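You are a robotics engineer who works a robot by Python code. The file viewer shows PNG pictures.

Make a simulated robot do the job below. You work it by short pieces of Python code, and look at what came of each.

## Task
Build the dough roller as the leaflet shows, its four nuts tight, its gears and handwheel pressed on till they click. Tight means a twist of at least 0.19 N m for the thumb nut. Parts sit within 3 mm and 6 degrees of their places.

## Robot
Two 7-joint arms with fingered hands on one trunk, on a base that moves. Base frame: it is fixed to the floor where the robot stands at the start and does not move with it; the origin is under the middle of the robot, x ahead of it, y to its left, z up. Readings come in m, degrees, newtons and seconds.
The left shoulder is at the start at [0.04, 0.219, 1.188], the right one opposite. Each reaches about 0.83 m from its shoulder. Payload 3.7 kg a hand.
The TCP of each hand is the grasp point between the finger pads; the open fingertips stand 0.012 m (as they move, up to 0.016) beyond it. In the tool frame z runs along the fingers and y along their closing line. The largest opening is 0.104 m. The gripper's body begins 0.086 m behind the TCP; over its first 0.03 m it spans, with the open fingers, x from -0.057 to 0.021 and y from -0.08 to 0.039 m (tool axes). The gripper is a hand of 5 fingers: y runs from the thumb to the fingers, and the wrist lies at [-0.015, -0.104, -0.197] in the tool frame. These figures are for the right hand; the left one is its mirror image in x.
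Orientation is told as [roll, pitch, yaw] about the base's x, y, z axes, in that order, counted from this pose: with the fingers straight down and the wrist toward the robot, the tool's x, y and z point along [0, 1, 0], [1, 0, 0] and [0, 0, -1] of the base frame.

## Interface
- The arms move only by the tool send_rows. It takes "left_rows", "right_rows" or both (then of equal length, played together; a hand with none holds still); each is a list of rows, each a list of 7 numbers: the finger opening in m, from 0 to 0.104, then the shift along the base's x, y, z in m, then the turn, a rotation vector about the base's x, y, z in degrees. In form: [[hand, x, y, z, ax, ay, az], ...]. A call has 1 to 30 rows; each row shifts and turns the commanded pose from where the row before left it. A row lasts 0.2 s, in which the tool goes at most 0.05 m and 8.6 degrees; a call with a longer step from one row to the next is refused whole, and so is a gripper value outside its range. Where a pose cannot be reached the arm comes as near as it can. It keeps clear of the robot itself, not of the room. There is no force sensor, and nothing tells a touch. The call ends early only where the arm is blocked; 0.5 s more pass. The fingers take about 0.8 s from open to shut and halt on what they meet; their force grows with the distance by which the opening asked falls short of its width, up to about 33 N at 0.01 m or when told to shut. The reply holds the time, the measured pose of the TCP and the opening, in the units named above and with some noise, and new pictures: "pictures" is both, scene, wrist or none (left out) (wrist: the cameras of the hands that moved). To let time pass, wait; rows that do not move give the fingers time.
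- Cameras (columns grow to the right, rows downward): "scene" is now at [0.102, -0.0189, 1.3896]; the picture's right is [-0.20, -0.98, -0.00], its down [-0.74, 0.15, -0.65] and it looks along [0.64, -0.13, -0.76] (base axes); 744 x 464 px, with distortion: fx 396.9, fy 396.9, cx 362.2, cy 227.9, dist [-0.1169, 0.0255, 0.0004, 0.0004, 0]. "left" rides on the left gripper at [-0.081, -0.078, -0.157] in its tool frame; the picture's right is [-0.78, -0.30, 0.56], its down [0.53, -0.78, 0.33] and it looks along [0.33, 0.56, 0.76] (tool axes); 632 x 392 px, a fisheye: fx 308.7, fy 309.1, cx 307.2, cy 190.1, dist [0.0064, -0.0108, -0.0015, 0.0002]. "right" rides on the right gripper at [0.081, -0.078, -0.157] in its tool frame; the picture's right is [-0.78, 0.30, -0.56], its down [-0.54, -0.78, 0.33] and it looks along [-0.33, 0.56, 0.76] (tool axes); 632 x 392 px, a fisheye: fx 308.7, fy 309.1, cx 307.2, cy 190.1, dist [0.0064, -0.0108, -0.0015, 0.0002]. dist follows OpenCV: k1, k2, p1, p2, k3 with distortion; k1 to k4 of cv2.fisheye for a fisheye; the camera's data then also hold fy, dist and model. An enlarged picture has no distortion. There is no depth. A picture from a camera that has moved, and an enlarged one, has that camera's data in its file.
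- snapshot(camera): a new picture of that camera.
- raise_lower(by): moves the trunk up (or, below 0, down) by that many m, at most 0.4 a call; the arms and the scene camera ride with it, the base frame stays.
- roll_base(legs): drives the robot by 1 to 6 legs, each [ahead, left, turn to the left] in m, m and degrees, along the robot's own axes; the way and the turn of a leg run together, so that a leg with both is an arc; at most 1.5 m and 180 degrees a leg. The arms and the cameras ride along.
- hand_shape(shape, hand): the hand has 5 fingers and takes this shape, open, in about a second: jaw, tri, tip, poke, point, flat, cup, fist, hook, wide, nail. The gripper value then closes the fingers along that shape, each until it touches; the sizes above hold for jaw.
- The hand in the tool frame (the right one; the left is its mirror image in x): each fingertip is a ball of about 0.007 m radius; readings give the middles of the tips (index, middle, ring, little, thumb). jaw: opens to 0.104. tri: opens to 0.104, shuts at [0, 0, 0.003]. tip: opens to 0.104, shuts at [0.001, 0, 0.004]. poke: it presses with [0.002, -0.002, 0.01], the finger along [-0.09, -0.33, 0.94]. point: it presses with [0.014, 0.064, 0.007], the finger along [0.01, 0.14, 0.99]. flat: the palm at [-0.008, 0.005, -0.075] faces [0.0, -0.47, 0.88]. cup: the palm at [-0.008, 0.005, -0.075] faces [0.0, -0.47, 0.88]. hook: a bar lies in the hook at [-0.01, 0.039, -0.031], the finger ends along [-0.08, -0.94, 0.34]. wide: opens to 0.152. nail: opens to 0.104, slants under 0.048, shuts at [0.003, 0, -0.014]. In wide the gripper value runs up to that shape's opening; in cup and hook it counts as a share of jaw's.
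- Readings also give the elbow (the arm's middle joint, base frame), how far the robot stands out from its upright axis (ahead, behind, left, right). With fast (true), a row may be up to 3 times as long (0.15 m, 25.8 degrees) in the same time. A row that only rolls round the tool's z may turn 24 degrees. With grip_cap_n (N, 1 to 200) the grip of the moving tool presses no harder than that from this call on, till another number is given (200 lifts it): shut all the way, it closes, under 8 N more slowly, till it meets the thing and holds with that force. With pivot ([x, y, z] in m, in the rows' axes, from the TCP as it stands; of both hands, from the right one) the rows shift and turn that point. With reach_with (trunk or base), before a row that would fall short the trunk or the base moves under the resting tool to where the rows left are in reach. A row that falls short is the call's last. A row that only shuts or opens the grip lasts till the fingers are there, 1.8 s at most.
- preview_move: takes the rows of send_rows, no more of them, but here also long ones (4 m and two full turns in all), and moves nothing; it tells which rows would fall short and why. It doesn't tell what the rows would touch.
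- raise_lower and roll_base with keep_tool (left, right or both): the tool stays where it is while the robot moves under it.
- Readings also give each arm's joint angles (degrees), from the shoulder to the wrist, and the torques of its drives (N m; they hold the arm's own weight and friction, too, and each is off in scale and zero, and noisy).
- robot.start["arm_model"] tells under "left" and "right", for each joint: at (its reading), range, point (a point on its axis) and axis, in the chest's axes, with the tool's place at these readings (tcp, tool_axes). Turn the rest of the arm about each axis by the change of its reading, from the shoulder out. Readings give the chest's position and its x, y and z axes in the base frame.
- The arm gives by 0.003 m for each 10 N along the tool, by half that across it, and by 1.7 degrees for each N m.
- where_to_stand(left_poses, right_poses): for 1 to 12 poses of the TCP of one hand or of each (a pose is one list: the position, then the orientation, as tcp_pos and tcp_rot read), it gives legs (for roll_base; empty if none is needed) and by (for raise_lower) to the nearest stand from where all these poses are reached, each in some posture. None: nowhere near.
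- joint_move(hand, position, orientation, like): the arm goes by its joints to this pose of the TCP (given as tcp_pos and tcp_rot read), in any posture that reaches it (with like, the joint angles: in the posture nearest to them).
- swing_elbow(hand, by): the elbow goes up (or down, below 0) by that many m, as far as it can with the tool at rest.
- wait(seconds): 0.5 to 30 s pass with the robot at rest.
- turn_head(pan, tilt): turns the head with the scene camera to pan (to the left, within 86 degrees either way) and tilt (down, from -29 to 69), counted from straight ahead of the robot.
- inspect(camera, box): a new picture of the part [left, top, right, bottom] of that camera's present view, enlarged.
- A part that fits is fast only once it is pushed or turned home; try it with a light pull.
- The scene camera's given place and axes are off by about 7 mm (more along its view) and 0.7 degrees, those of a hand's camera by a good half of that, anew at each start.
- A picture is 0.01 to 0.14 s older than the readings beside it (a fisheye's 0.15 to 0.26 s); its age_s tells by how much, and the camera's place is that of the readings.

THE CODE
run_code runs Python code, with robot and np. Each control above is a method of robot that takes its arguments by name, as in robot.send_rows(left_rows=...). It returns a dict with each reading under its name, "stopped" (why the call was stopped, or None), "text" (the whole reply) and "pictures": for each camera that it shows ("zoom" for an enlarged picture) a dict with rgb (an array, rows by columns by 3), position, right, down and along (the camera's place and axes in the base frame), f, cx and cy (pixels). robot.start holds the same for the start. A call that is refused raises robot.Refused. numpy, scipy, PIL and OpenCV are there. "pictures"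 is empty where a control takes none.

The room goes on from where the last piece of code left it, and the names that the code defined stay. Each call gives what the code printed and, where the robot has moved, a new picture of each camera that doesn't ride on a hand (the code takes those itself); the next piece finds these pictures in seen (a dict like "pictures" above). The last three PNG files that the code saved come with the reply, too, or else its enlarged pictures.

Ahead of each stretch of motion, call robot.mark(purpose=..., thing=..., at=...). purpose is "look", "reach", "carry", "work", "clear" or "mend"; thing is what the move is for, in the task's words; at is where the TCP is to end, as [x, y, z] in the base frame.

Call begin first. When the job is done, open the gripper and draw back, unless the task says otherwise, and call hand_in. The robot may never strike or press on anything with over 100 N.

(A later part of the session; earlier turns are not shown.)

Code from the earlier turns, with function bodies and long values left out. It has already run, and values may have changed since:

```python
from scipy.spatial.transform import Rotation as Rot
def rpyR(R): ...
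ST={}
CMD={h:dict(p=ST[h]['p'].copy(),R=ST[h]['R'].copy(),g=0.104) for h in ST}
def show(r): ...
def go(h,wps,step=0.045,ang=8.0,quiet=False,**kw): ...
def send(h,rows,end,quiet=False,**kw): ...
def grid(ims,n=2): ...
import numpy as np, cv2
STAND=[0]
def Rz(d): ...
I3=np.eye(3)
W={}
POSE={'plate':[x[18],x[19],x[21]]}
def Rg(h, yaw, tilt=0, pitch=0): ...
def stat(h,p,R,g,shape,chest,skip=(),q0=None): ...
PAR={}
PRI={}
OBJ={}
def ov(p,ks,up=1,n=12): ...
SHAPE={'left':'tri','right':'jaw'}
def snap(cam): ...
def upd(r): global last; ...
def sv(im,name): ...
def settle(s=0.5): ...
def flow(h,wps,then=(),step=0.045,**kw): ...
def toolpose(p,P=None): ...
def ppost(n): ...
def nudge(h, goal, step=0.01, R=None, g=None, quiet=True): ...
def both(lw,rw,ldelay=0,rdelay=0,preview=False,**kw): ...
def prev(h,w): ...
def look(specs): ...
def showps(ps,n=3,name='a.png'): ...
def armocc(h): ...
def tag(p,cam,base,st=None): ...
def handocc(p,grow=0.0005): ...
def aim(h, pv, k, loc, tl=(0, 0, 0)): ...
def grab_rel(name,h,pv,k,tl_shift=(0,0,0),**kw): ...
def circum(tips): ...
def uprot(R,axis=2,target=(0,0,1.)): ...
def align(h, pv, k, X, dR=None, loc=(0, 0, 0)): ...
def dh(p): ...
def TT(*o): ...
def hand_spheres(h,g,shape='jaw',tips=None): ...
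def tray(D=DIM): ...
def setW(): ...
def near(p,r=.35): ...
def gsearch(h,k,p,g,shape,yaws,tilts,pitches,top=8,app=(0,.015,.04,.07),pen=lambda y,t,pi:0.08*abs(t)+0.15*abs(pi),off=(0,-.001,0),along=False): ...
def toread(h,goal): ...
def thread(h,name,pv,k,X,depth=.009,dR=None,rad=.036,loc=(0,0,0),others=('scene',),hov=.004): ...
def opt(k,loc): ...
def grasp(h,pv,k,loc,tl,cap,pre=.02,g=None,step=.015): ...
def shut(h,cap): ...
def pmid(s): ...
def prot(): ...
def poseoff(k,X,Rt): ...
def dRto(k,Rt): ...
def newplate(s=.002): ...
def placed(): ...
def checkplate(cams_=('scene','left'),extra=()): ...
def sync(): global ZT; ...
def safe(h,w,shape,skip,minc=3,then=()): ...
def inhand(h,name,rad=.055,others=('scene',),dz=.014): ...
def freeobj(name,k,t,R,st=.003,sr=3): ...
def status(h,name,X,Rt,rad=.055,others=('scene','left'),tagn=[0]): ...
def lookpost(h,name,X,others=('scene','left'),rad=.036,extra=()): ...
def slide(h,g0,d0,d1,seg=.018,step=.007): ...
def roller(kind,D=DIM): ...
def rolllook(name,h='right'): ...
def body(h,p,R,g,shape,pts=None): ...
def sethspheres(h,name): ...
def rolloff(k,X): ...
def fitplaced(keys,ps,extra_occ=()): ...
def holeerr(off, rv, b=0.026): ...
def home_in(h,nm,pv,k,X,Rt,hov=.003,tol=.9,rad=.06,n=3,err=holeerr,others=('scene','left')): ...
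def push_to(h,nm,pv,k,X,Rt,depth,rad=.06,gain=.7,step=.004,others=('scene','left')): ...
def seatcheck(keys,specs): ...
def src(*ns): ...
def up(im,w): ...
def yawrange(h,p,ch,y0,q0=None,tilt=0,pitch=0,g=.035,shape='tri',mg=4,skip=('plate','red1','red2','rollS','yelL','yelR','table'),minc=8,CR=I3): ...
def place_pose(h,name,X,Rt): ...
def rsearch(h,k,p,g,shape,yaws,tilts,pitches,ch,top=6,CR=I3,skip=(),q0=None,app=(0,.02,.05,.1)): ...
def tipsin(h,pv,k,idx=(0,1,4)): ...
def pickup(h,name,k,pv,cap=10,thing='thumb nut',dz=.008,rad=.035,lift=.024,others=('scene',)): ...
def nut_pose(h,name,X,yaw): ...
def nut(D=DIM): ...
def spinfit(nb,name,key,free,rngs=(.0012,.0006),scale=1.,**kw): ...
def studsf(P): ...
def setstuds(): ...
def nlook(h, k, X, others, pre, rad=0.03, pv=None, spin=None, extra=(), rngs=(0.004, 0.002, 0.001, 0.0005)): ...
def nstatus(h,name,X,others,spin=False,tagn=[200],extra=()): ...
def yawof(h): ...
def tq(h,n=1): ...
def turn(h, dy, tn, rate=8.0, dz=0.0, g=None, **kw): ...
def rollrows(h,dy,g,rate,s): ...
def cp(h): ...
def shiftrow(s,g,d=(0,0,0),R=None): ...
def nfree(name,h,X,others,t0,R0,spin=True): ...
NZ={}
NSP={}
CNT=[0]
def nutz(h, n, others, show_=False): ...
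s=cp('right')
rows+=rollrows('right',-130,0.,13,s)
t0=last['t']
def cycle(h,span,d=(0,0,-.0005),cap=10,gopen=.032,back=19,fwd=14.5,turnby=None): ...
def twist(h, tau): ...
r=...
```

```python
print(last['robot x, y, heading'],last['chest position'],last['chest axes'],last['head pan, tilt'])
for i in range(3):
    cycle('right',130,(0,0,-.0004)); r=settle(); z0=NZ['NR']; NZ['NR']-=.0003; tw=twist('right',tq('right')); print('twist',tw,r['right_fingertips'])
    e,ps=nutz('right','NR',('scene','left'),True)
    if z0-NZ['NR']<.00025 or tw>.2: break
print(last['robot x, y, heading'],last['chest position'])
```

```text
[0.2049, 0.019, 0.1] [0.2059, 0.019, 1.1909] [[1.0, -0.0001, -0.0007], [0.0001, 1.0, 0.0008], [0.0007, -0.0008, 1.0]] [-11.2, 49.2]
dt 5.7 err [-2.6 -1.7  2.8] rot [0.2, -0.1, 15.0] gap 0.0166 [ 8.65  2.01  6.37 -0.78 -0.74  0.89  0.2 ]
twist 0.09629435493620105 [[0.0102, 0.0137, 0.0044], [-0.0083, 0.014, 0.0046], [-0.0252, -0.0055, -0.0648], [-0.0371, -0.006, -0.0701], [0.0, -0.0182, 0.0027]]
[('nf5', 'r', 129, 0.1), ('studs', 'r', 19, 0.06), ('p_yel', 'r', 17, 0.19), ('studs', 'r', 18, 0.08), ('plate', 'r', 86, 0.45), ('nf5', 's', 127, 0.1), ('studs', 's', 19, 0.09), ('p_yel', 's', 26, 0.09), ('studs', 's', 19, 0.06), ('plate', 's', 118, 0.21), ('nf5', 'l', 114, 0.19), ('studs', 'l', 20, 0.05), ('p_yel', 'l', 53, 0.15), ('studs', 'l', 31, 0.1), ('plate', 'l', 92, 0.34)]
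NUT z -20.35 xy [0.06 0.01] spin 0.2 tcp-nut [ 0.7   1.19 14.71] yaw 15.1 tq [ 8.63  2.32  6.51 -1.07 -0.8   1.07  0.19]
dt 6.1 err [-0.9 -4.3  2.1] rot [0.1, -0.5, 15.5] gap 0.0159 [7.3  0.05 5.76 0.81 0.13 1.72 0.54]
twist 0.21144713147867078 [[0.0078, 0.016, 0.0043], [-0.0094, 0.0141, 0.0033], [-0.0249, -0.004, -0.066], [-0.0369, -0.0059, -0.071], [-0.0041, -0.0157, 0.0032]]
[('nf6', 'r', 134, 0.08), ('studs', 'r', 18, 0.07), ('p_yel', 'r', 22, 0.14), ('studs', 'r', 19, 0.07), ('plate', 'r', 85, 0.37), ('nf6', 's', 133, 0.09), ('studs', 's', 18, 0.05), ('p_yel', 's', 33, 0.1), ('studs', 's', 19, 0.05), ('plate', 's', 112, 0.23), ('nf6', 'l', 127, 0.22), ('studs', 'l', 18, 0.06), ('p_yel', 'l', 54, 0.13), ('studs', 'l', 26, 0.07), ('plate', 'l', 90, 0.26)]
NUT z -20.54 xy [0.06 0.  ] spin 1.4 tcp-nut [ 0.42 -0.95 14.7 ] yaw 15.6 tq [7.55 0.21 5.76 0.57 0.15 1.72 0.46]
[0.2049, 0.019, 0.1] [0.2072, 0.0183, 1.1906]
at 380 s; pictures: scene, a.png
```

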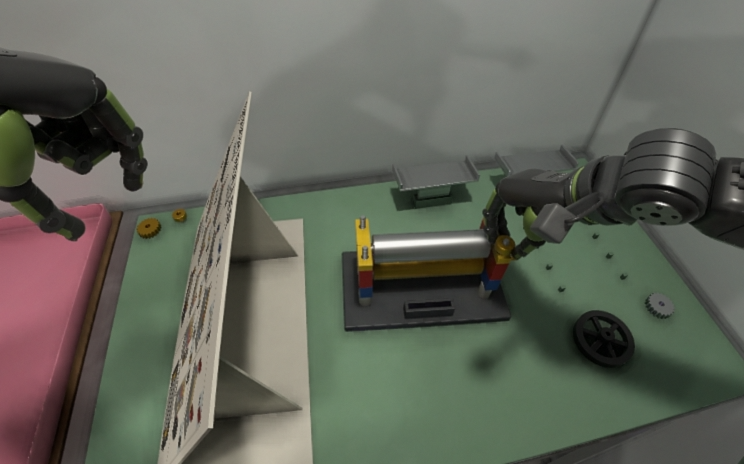

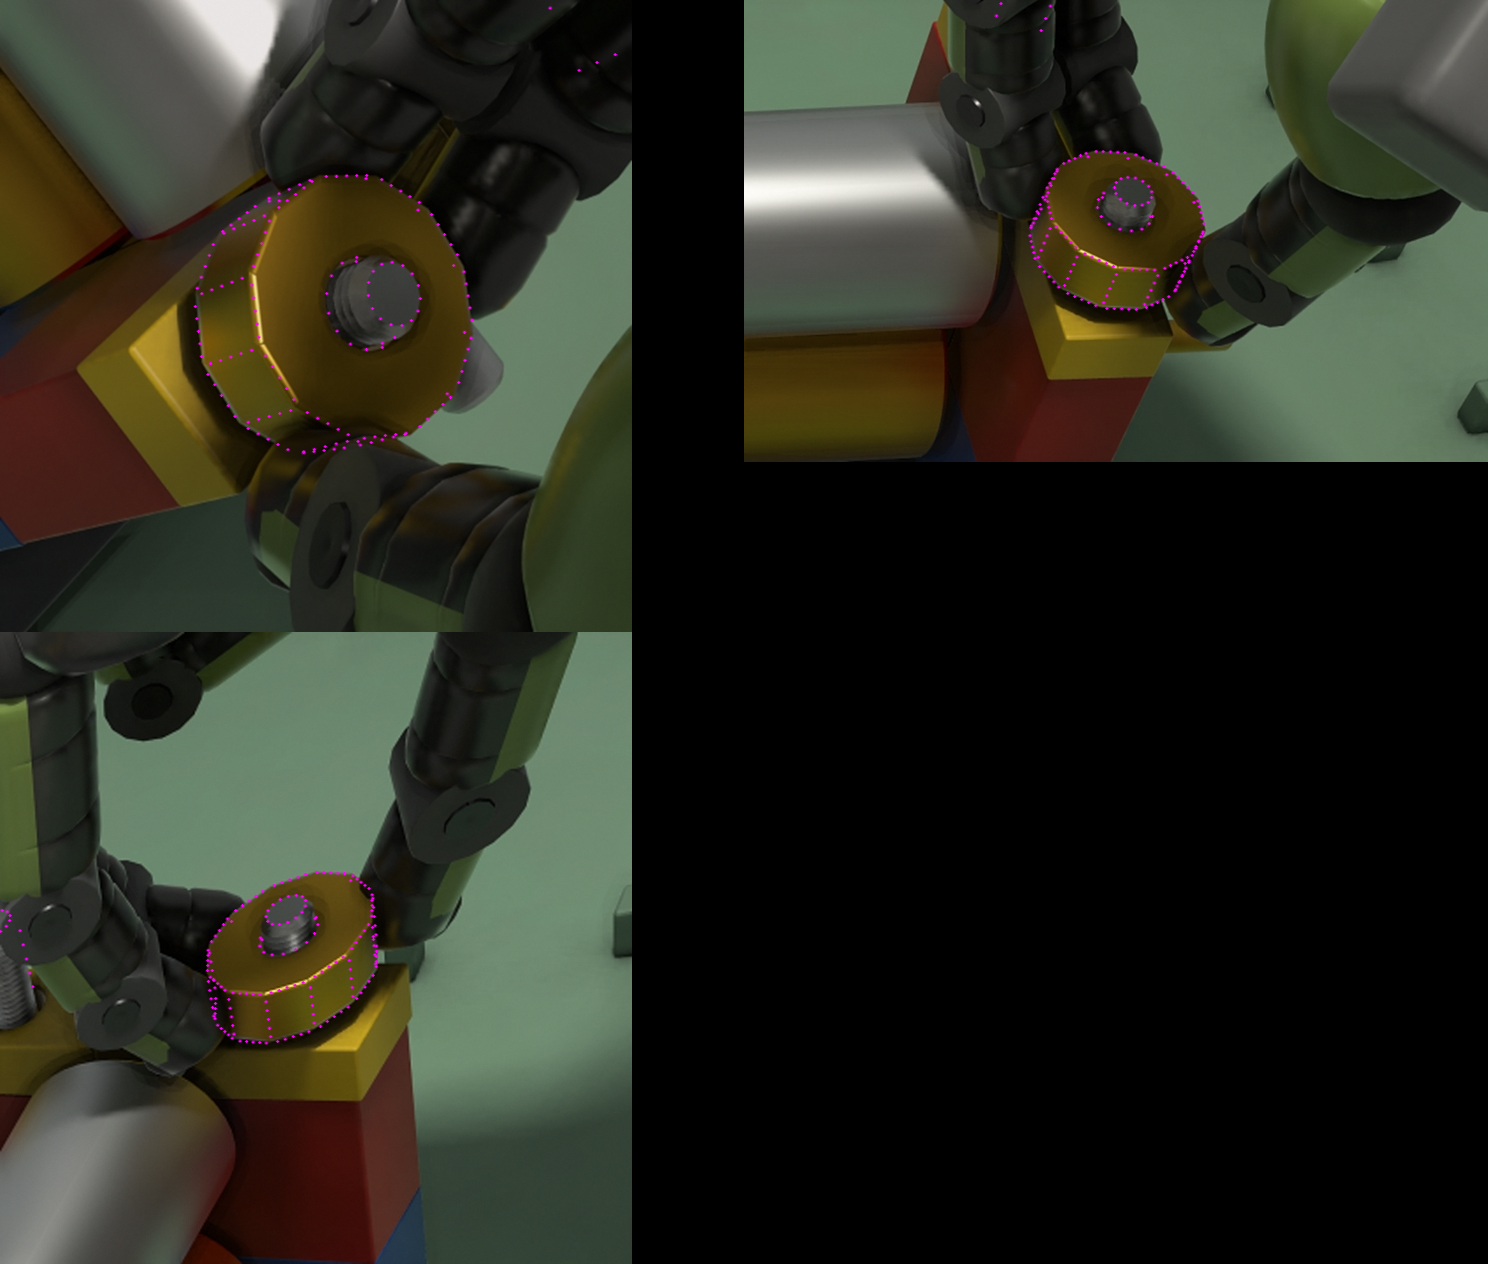

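```python
def twavg(h,n=3):
    v=[]
    for i in range(n):
        r=robot.snapshot(camera=h)
        if h+'_joint torques' in r: upd(r)
        v.append(twist(h,tq(h)))
    return round(float(np.mean(v)),3),round(float(np.std(v)),3)
print(twavg('right'))
s=cp('right'); rows=shiftrow(s,.032); rows+=rollrows('right',60,.032,15,s)
r=send('right',rows,s,quiet=True); print('free after swing back',twavg('right'),tq('right'))
r=shut('right',25); r=settle(); print('gripped',twavg('right'))
e,ps=nutz('right','NR',('scene','left'))
for i in range(4):
    s=cp('right'); r=send('right',rollrows('right',-10,0.,5,s),s,quiet=True); t1=twist('right',tq('right')); r=settle(); tw=twavg('right')
    print('twist',round(t1,3),tw,[r['right_fingertips'][j] for j in(0,1,4)])
    e,ps=nutz('right','NR',('scene','left'),True)
    if tw[0]>.47: break
```

```text
(0.211, 0.0)
free after swing back (0.145, 0.0) [ 8.84  3.87  6.19 -0.39  0.4   0.49  0.16]
tips [[0.0098, 0.0141, 0.0034], [-0.0105, 0.0139, 0.0028], [-0.0246, -0.0063, -0.0638], [-0.0353, -0.0073, -0.0689], [0.0002, -0.0172, 0.0034]] 0.0159
gripped (0.08, 0.0)
[('nf7', 'r', 133, 0.11), ('studs', 'r', 18, 0.05), ('p_yel', 'r', 26, 0.05), ('studs', 'r', 19, 0.07), ('plate', 'r', 98, 0.27), ('nf7', 's', 128, 0.13), ('studs', 's', 19, 0.08), ('p_yel', 's', 26, 0.09), ('studs', 's', 19, 0.1), ('plate', 's', 110, 0.19), ('nf7', 'l', 75, 0.21), ('studs', 'l', 16, 0.09), ('p_yel', 'l', 40, 0.13), ('studs', 'l', 25, 0.14), ('plate', 'l', 91, 0.29)]
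NUT z -20.42 xy [0.   0.03] spin 26.6 tcp-nut [-0.93  0.42 13.5 ] yaw 75.3 tq [10.06  3.02  7.09 -0.68  0.76  0.93  0.14]
twist 0.193 (0.139, 0.0) [[0.0098, 0.0141, 0.0034], [-0.0105, 0.0139, 0.0028], [-0.0025, -0.0179, 0.0025]]
[('nf8', 'r', 138, 0.1), ('studs', 'r', 18, 0.08), ('p_yel', 'r', 28, 0.03), ('studs', 'r', 18, 0.07), ('plate', 'r', 101, 0.22), ('nf8', 's', 133, 0.1), ('studs', 's', 19, 0.06), ('p_yel', 's', 28, 0.09), ('studs', 's', 18, 0.06), ('plate', 's', 116, 0.23), ('nf8', 'l', 93, 0.21), ('studs', 'l', 20, 0.06), ('p_yel', 'l', 38, 0.1), ('studs', 'l', 20, 0.04), ('plate', 'l', 87, 0.29)]
NUT z -20.54 xy [ 0.03 -0.01] spin 1.8 tcp-nut [-1.08  1.09 13.21] yaw 65.6 tq [ 9.7   3.17  7.26 -1.4   0.29  1.39  0.13]
twist 0.285 (0.227, 0.0) [[0.0097, 0.0139, 0.0033], [-0.0105, 0.0139, 0.0028], [-0.0028, -0.0163, 0.0017]]
[('nf9', 'r', 129, 0.1), ('studs', 'r', 20, 0.06), ('p_yel', 'r', 30, 0.04), ('studs', 'r', 20, 0.16), ('plate', 'r', 94, 0.23), ('nf9', 's', 127, 0.08), ('studs', 's', 19, 0.06), ('p_yel', 's', 36, 0.11), ('studs', 's', 19, 0.04), ('plate', 's', 115, 0.23), ('nf9', 'l', 103, 0.19), ('studs', 'l', 20, 0.06), ('p_yel', 'l', 35, 0.11), ('studs', 'l', 20, 0.04), ('plate', 'l', 86, 0.3)]
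NUT z -20.58 xy [0.05 0.03] spin 23.7 tcp-nut [-0.77  0.85 13.58] yaw 55.3 tq [ 9.33  2.2   7.11 -0.86  0.31  1.6   0.26]
twist 0.312 (0.241, 0.0) [[0.007, 0.0144, 0.0037], [-0.0098, 0.0112, 0.0015], [-0.0007, -0.0171, 0.0035]]
[('nf10', 'r', 131, 0.09), ('studs', 'r', 20, 0.06), ('p_yel', 'r', 47, 0.14), ('studs', 'r', 29, 0.12), ('plate', 'r', 91, 0.29), ('nf10', 's', 131, 0.08), ('studs', 's', 21, 0.04), ('p_yel', 's', 31, 0.11), ('studs', 's', 29, 0.07), ('plate', 's', 117, 0.24), ('nf10', 'l', 118, 0.17), ('studs', 'l', 19, 0.04), ('p_yel', 'l', 46, 0.09), ('studs', 'l', 21, 0.09), ('plate', 'l', 87, 0.31)]
NUT z -20.63 xy [0.04 0.02] spin 14.7 tcp-nut [ 1.02 -0.1  14.04] yaw 45.6 tq [8.38 2.27 6.5  0.23 0.67 1.29 0.38]
twist 0.339 (0.237, 0.0) [[0.0082, 0.015, 0.004], [-0.0085, 0.012, 0.003], [-0.0026, -0.0173, 0.0017]]
[('nf11', 'r', 128, 0.08), ('studs', 'r', 19, 0.05), ('p_yel', 'r', 52, 0.13), ('studs', 'r', 49, 0.08), ('plate', 'r', 87, 0.32), ('nf11', 's', 126, 0.09), ('studs', 's', 22, 0.05), ('p_yel', 's', 29, 0.1), ('studs', 's', 31, 0.11), ('plate', 's', 117, 0.24), ('nf11', 'l', 125, 0.19), ('studs', 'l', 19, 0.07), ('p_yel', 'l', 52, 0.12), ('studs', 'l', 21, 0.1), ('plate', 'l', 84, 0.32)]
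NUT z -20.6 xy [0.04 0.01] spin 13.5 tcp-nut [ 1.18 -0.14 14.68] yaw 35.7 tq [8.37 2.09 6.43 0.26 0.58 1.59 0.43]
at 390 s; pictures: scene, a.png
```

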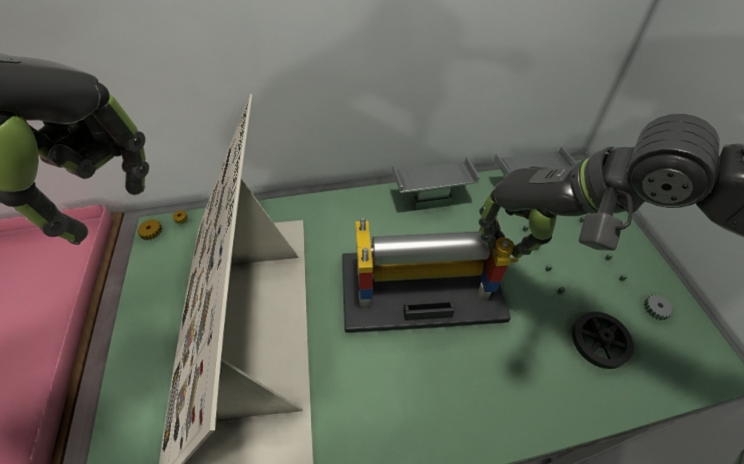

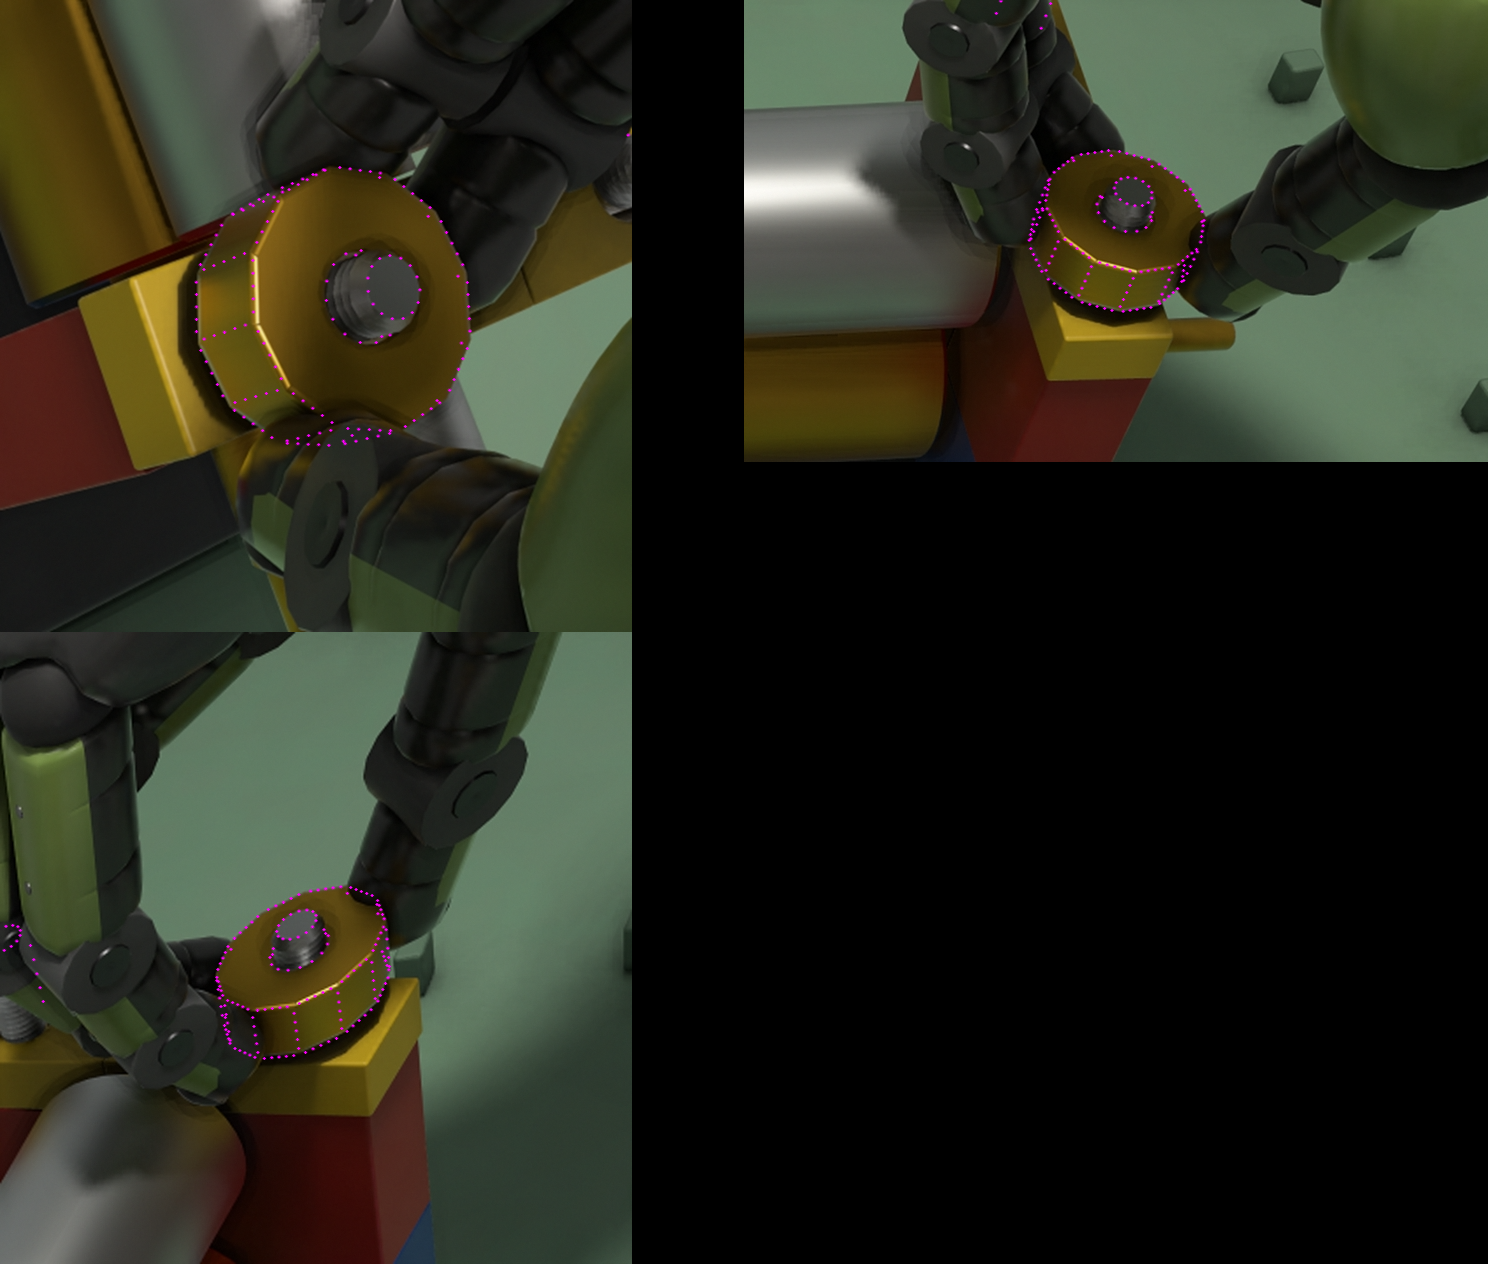

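```python
s=cp('right'); rows=shiftrow(s,0.); rows+=rollrows('right',-20,0.,10,s)
r=send('right',rows,s,quiet=True,grip_cap_n=40); t1=twist('right',tq('right')); print(t1,tq('right'),[r['right_fingertips'][j] for j in(0,1,4)])
r=settle(); print(twist('right',tq('right')),[r['right_fingertips'][j] for j in(0,1,4)])
e,ps=nutz('right','NR',('scene','left'),True)
```

```text
0.15920520403946015 [ 8.15 -0.31  6.48  2.11  0.77  2.54  0.59] [[0.0082, 0.015, 0.004], [-0.0092, 0.0075, 0.0023], [-0.004, -0.0158, 0.0025]]
0.1833155499334647 [[0.0082, 0.015, 0.004], [-0.0099, 0.0054, 0.0012], [-0.0021, -0.0153, 0.0016]]
[('nf12', 'r', 127, 0.08), ('studs', 'r', 21, 0.11), ('p_yel', 'r', 30, 0.06), ('studs', 'r', 22, 0.13), ('plate', 'r', 87, 0.43), ('nf12', 's', 137, 0.09), ('studs', 's', 20, 0.03), ('p_yel', 's', 36, 0.09), ('studs', 's', 19, 0.08), ('plate', 's', 113, 0.19), ('nf12', 'l', 131, 0.17), ('studs', 'l', 20, 0.03), ('p_yel', 'l', 56, 0.11), ('studs', 'l', 26, 0.08), ('plate', 'l', 91, 0.29)]
NUT z -20.55 xy [0.03 0.03] spin 3.4 tcp-nut [ 1.87 -3.42 14.71] yaw 14.8 tq [ 8.39 -1.36  6.4   2.36  0.96  3.02  0.7 ]
at 392 s; pictures: scene, a.png
```

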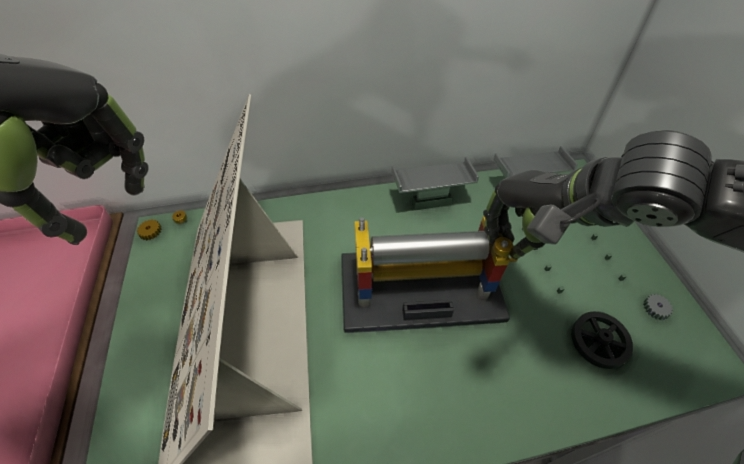

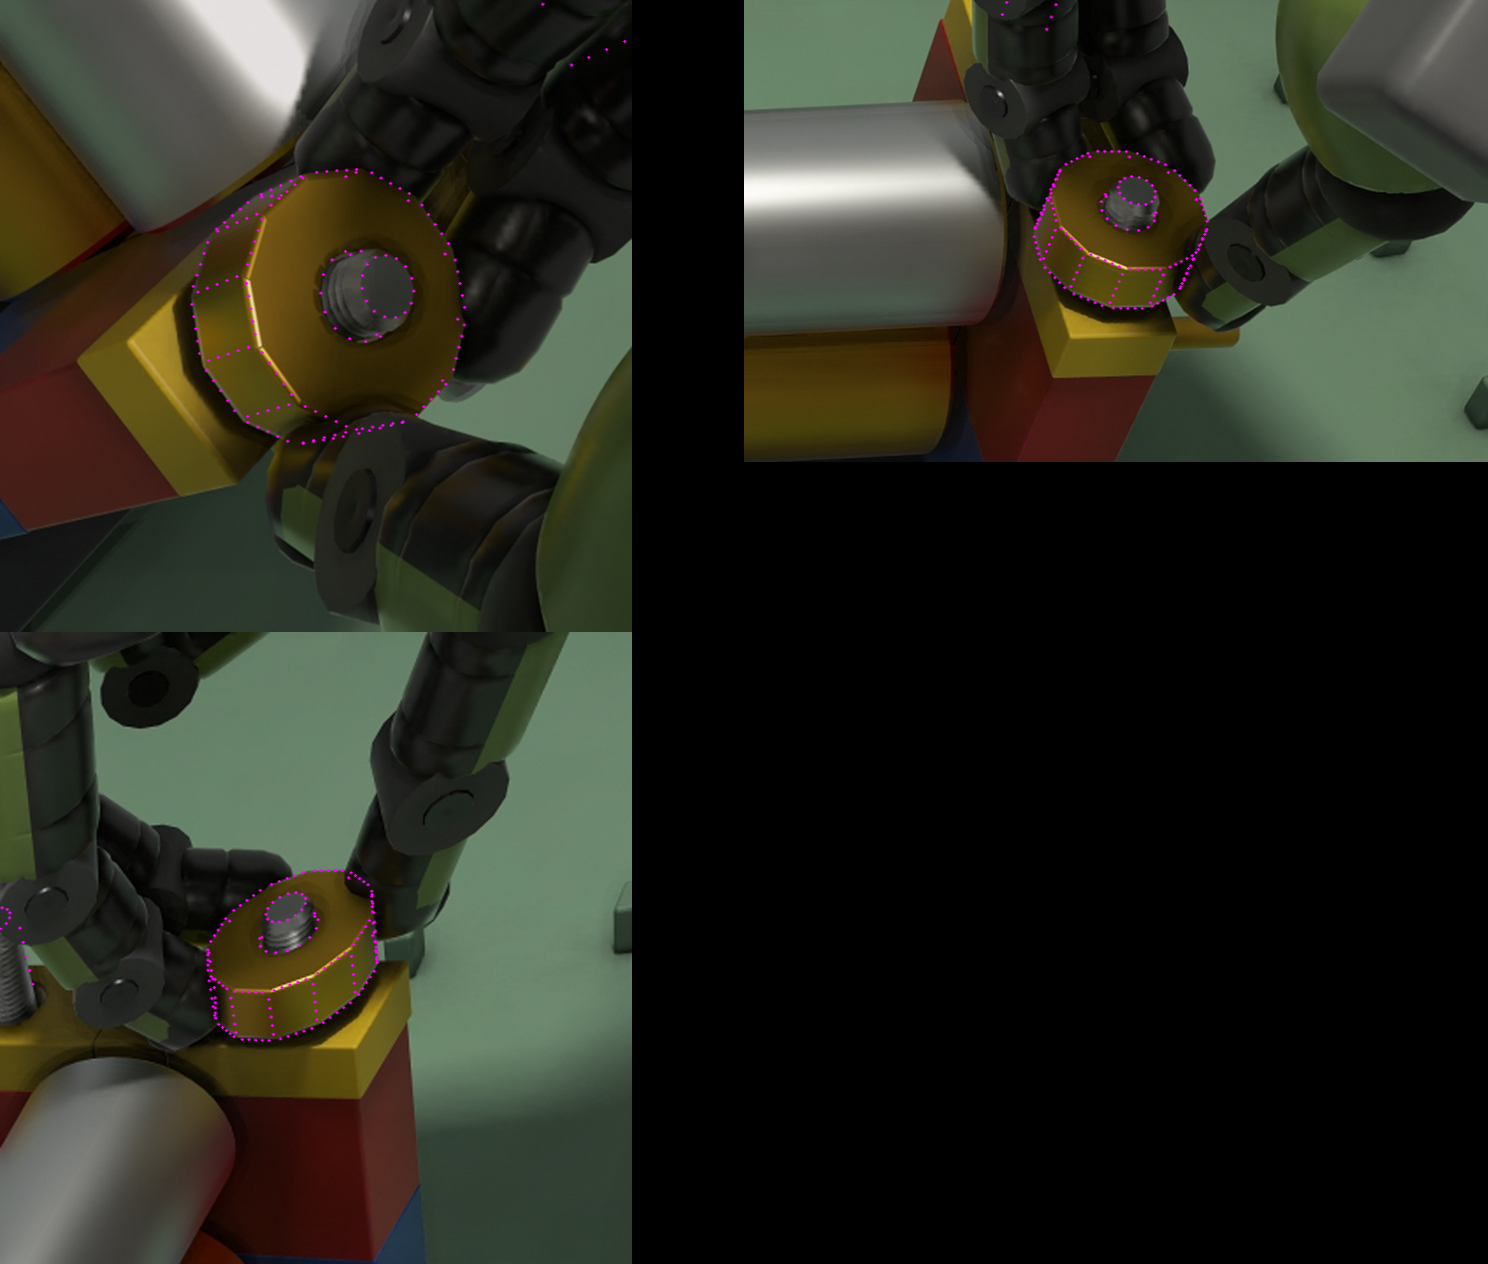

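```python
r=go('right',[(None,None,.033)],quiet=True); r=settle(); print(twist('right',tq('right')))
def quiet_(f,*a,**k):
    import io,contextlib
    b=io.StringIO()
    with contextlib.redirect_stdout(b): o=f(*a,**k)
    print('\n'.join(l for l in b.getvalue().split('\n') if l and not l.startswith('[('))); return o
for i in range(3): e,ps=quiet_(nutz,'right','NR',('scene','left'),True)
```

```text
0.10264874823747856
NUT z -20.53 xy [-0.02  0.04] spin 5.1 tcp-nut [ 0.73  2.08 14.37] yaw 15.2 tq [ 6.9   3.89  4.88 -0.64 -0.44  0.41  0.12]
NUT z -20.53 xy [-0.02  0.02] spin 5.6 tcp-nut [ 0.73  2.11 14.39] yaw 15.2 tq [ 6.9   3.89  4.88 -0.64 -0.44  0.41  0.12]
NUT z -20.52 xy [-0.02  0.03] spin 5.6 tcp-nut [ 0.73  2.1  14.38] yaw 15.2 tq [ 6.9   3.89  4.88 -0.64 -0.44  0.41  0.12]
at 394 s; pictures: scene, a.png
```

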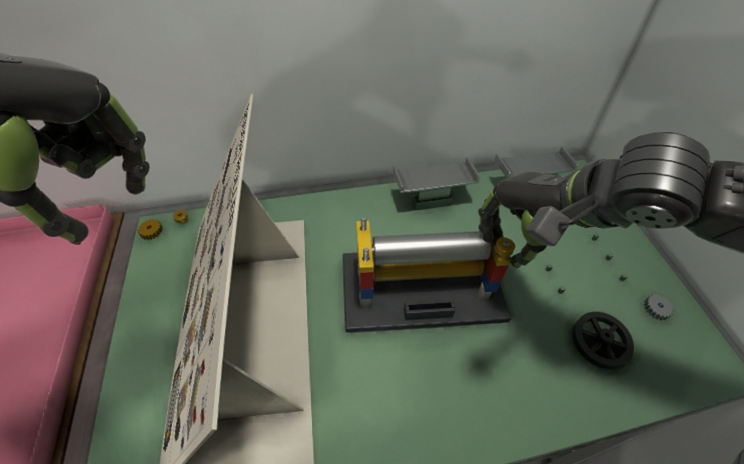

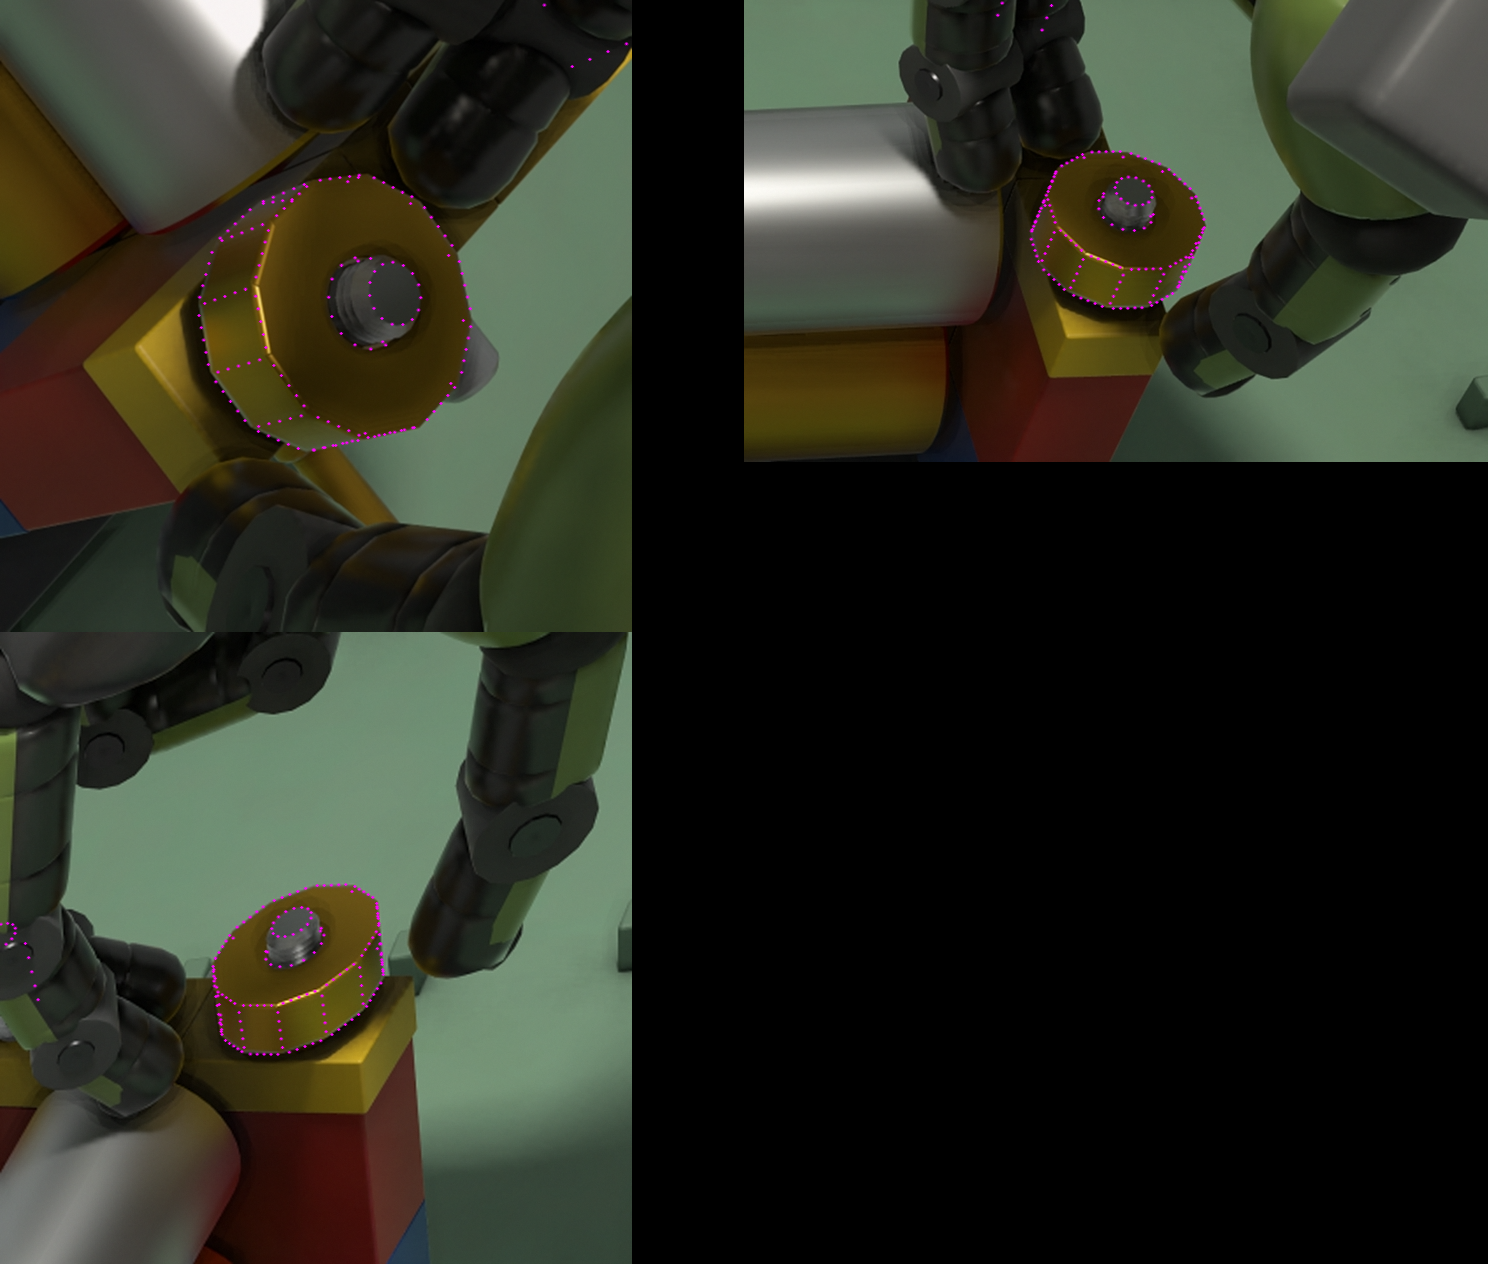

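```python
def tips3(h): return [last[h+'_fingertips'][j] for j in(0,1,4)]
s=cp('right'); rows=shiftrow(s,.033,np.array([0,-.0008,0])); rows+=rollrows('right',35,.033,12,s); rows+=shiftrow(s,0.)
r=send('right',rows,s,quiet=True,grip_cap_n=25); print('gripped',round(twist('right',tq('right')),3),tips3('right'))
e,ps=quiet_(nutz,'right','NR',('scene','left'))
for i in range(2):
    s=cp('right'); r=send('right',rollrows('right',-12,0.,12,s),s,quiet=True); print('twist',round(twist('right',tq('right')),3),tips3('right'))
    e,ps=quiet_(nutz,'right','NR',('scene','left'),True)
```

```text
gripped 0.142 [[0.0088, 0.0142, 0.0043], [-0.009, 0.0137, 0.003], [-0.0006, -0.0173, 0.0021]]
NUT z -20.64 xy [0.02 0.01] spin 3.1 tcp-nut [-0.4   0.79 14.4 ] yaw 50.3 tq [ 7.94  4.65  5.82 -0.9   0.05  0.53  0.14]
twist 0.241 [[0.0097, 0.0125, 0.0037], [-0.0084, 0.0143, 0.0044], [-0.0043, -0.0172, 0.0021]]
NUT z -20.67 xy [0.03 0.06] spin 3.8 tcp-nut [-0.69  1.99 14.77] yaw 38.5 tq [ 7.76  5.25  6.22 -1.9  -0.7   0.52  0.12]
twist 0.171 [[0.0111, 0.0129, 0.0035], [-0.0098, 0.0134, 0.003], [-0.0048, -0.0167, 0.0019]]
NUT z -20.7 xy [0.06 0.05] spin 3.0 tcp-nut [-0.95  1.4  15.09] yaw 26.4 tq [ 7.44  4.44  5.91 -1.82 -0.56  0.54  0.14]
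at 398 s; pictures: scene, a.png
```

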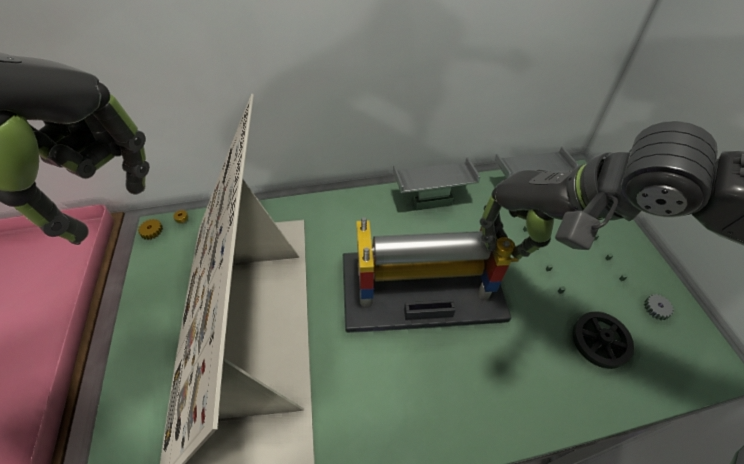

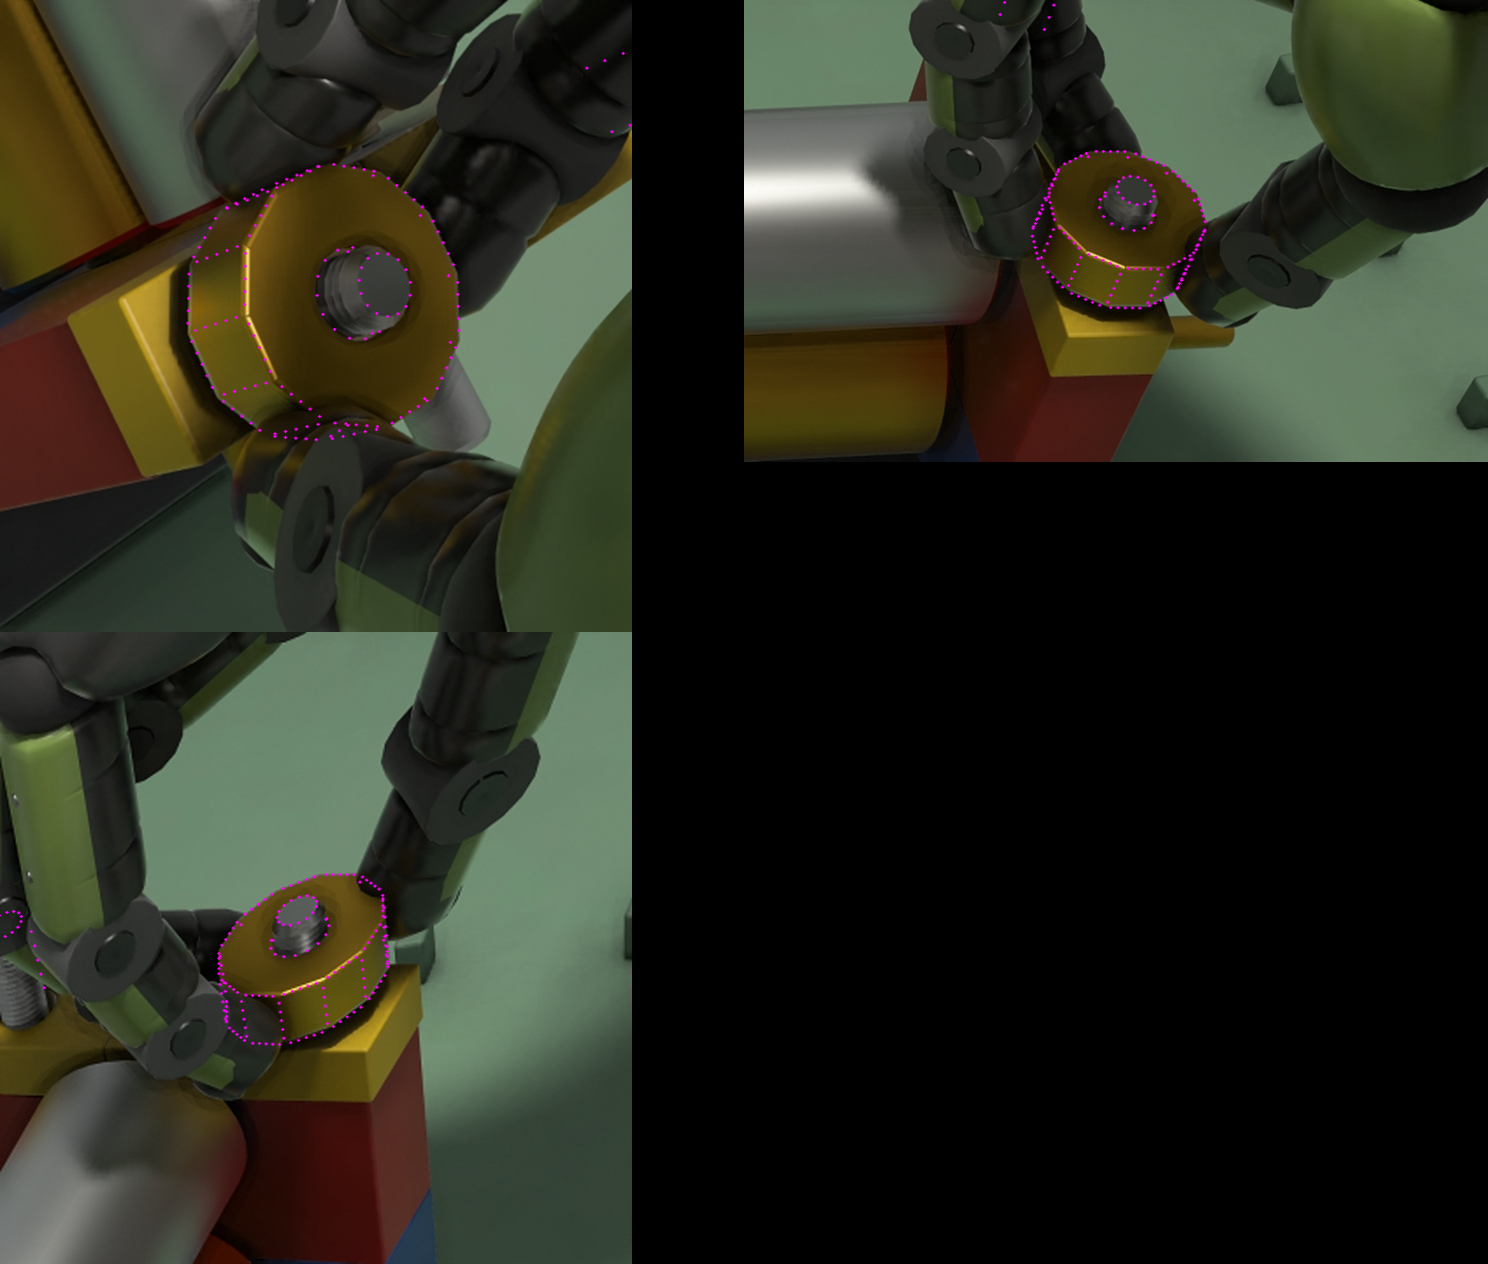

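```python
def nutW(n):
    X=ppost(n); POSE['nut@'+n]=[X[0],X[1],0,X[2]+NZ[n]]; setW()
POSE.pop('nutNR'); W.pop('nutNR'); nutW('NR')
TIP=np.array([0,-.0005,.0035])
def lean_pose(h,n,yaw,tilt,pitch,dz=0.):
    R=Rg(h,yaw,tilt,pitch); return ppost(n)+[0,0,NZ.get(n,-.0206)+.0105+dz]-R@TIP,R
def leanscan(h,n,yaws,tilt,pitch,ch=None):
    rg=np.array(robot.start['arm_model'][h]['range']); q=last[h+'_joint angles']; ch=ch or last['chest position']
    for y in yaws:
        p,R=lean_pose(h,n,y,tilt,pitch); q,e,cl,pts=stat(h,p,R,.03,'tip',ch,skip=('nut@'+n,),q0=q); m=np.minimum(q-rg[:,0],rg[:,1]-q)
        print(y,np.round(q),'margin',round(m.min()),round(e,4),cl[:4])
leanscan('right','NR',range(30,170,15),40,3)
```

```text
30 [ 59.  66. -69. 144.  24. -92.  32.] margin 0 0.0368 [(2, 'rollS', 'indextip'), (3, 'yelR', 'thumbtip'), (10, 'plate', 'thumbtip'), (14, 'red2', 'thumbtip')]
45 [ 53.  81. -64. 144.  29. -64.  19.] margin 0 0.0396 [(4, 'rollS', 'indextip'), (5, 'yelR', 'thumbtip'), (10, 'plate', 'thumbtip'), (15, 'red2', 'thumbtip')]
60 [ 48.  93. -63. 144.  37. -39.   4.] margin 0 0.0195 [(6, 'rollS', 'indextip'), (7, 'yelR', 'thumbtip'), (10, 'plate', 'thumbtip'), (16, 'red2', 'thumbtip')]
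75 [ 43.  98. -59. 141.  61. -23. -27.] margin 3 0.0002 [(8, 'yelR', 'thumbtip'), (10, 'plate', 'thumbtip'), (10, 'rollS', 'indextip'), (16, 'red2', 'thumbtip')]
90 [ 41.  99. -56. 133. 114. -24. -87.] margin 11 0.0001 [(8, 'yelR', 'thumbtip'), (10, 'plate', 'thumbtip'), (14, 'rollS', 'indextip'), (16, 'red2', 'thumbtip')]
105 [  47.   95.  -59.  124.  133.  -40. -114.] margin 20 0.0 [(6, 'yelR', 'thumbtip'), (10, 'plate', 'thumbtip'), (15, 'red2', 'thumbtip'), (18, 'rollS', 'indextip')]
120 [  49.   88.  -58.  115.  138.  -57. -126.] margin 26 0.0 [(4, 'yelR', 'thumbtip'), (10, 'plate', 'thumbtip'), (14, 'red2', 'thumbtip'), (17, 'rollS', 'thumbtip')]
135 [  52.   80.  -56.  106.  137.  -75. -133.] margin 27 0.0002 [(2, 'yelR', 'thumbtip'), (10, 'plate', 'thumbtip'), (13, 'red2', 'thumbtip'), (15, 'rollS', 'thumbtip')]
150 [  55.   72.  -55.   97.  135.  -91. -140.] margin 24 0.0 [(1, 'yelR', 'thumbtip'), (10, 'plate', 'thumbtip'), (13, 'red2', 'thumbtip'), (14, 'rollS', 'thumbtip')]
165 [  59.   64.  -56.   89.  132. -106. -146.] margin 9 0.0 [(1, 'yelR', 'thumbtip'), (9, 'rollS', 'thumbtip'), (10, 'plate', 'thumbtip'), (13, 'red2', 'thumbtip')]
at 398 s; pictures: none, as the robot has not moved
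```

```python
def stoff(): s=f'st{STAND[0]}'; return np.array([PAR[s+'.x'],PAR[s+'.y'],0])
FREE={'right':np.array([-.0012,-.0012,.0016]),'left':np.array([-.0005,.0012,.0015])}   # reading minus command, free air
def cmdfor(h,p): return np.array(p)-stoff()-FREE[h]
def setshape(h,sh):
    r=robot.hand_shape(shape=sh,hand=h); upd(r); SHAPE[h]=sh; CMD[h]['g']=.104; return r
robot.mark(purpose='reach',thing='thumb nut',at=lean_pose('right','NR',138,40,2)[0].round(4).tolist())
c=CMD['right']['p']; r=go('right',[(None,None,.034),(c+[0,0,.018],None,None),(c+[0,0,.04],Rg('right',42,3),None)],quiet=True)
setshape('right','tip')
p,R=lean_pose('right','NR',138,40,2); c=cmdfor('right',p)
w=[(c+[0,0,.04],Rg('right',110,20,1),.05),(c+[0,0,.022],R,.038)]; th=[(c,None,None,.008)]
safe('right',w,'tip',('nut@NR',),minc=1,then=th)
r=flow('right',w,then=th,quiet=True); r=settle(); show(r); print(tips3('right'))
e,ps=quiet_(nutz,'right','NR',('scene','left'),True)
print('want tcp-nut',(p-ppost('NR')-[0,0,NZ['NR']])*1000)
```

```text
right n 29 ikerr 0.000 q [  55.   79.  -59.  105.  137.  -77. -135.] elbow [ 0.31 -0.51  1.16] [(1, 'yelR', 'thumbtip', 28), (12, 'red2', 'thumbtip', 28), (13, 'rollS', 'thumbtip', 28), (14, 'plate', 'thumbtip', 28), (46, 'rollG', 'thumbtip', 28)]
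left [0.5414 0.1506 1.2009] [  0.   -0.1 -39.9] gap 0.0401 err [1.4 0.6 0.9]
right [ 0.5851 -0.2487  0.9956] [-40.1  -1.8 138.1] gap 0.0382 err [-0.9 -1.6  3.4]
[[-0.0001, 0.0261, 0.0038], [-0.0095, -0.0045, -0.0472], [0.0001, -0.026, 0.003]]
NUT z -20.22 xy [-0.04  0.08] spin 7.7 tcp-nut [-3.49 -2.76 14.64] yaw 138.1 tq [ 8.79  5.6   5.92 -0.2   0.98  0.05  0.15]
want tcp-nut [-1.8072 -1.4001 12.7142]
at 405 s; pictures: scene, a.png
```

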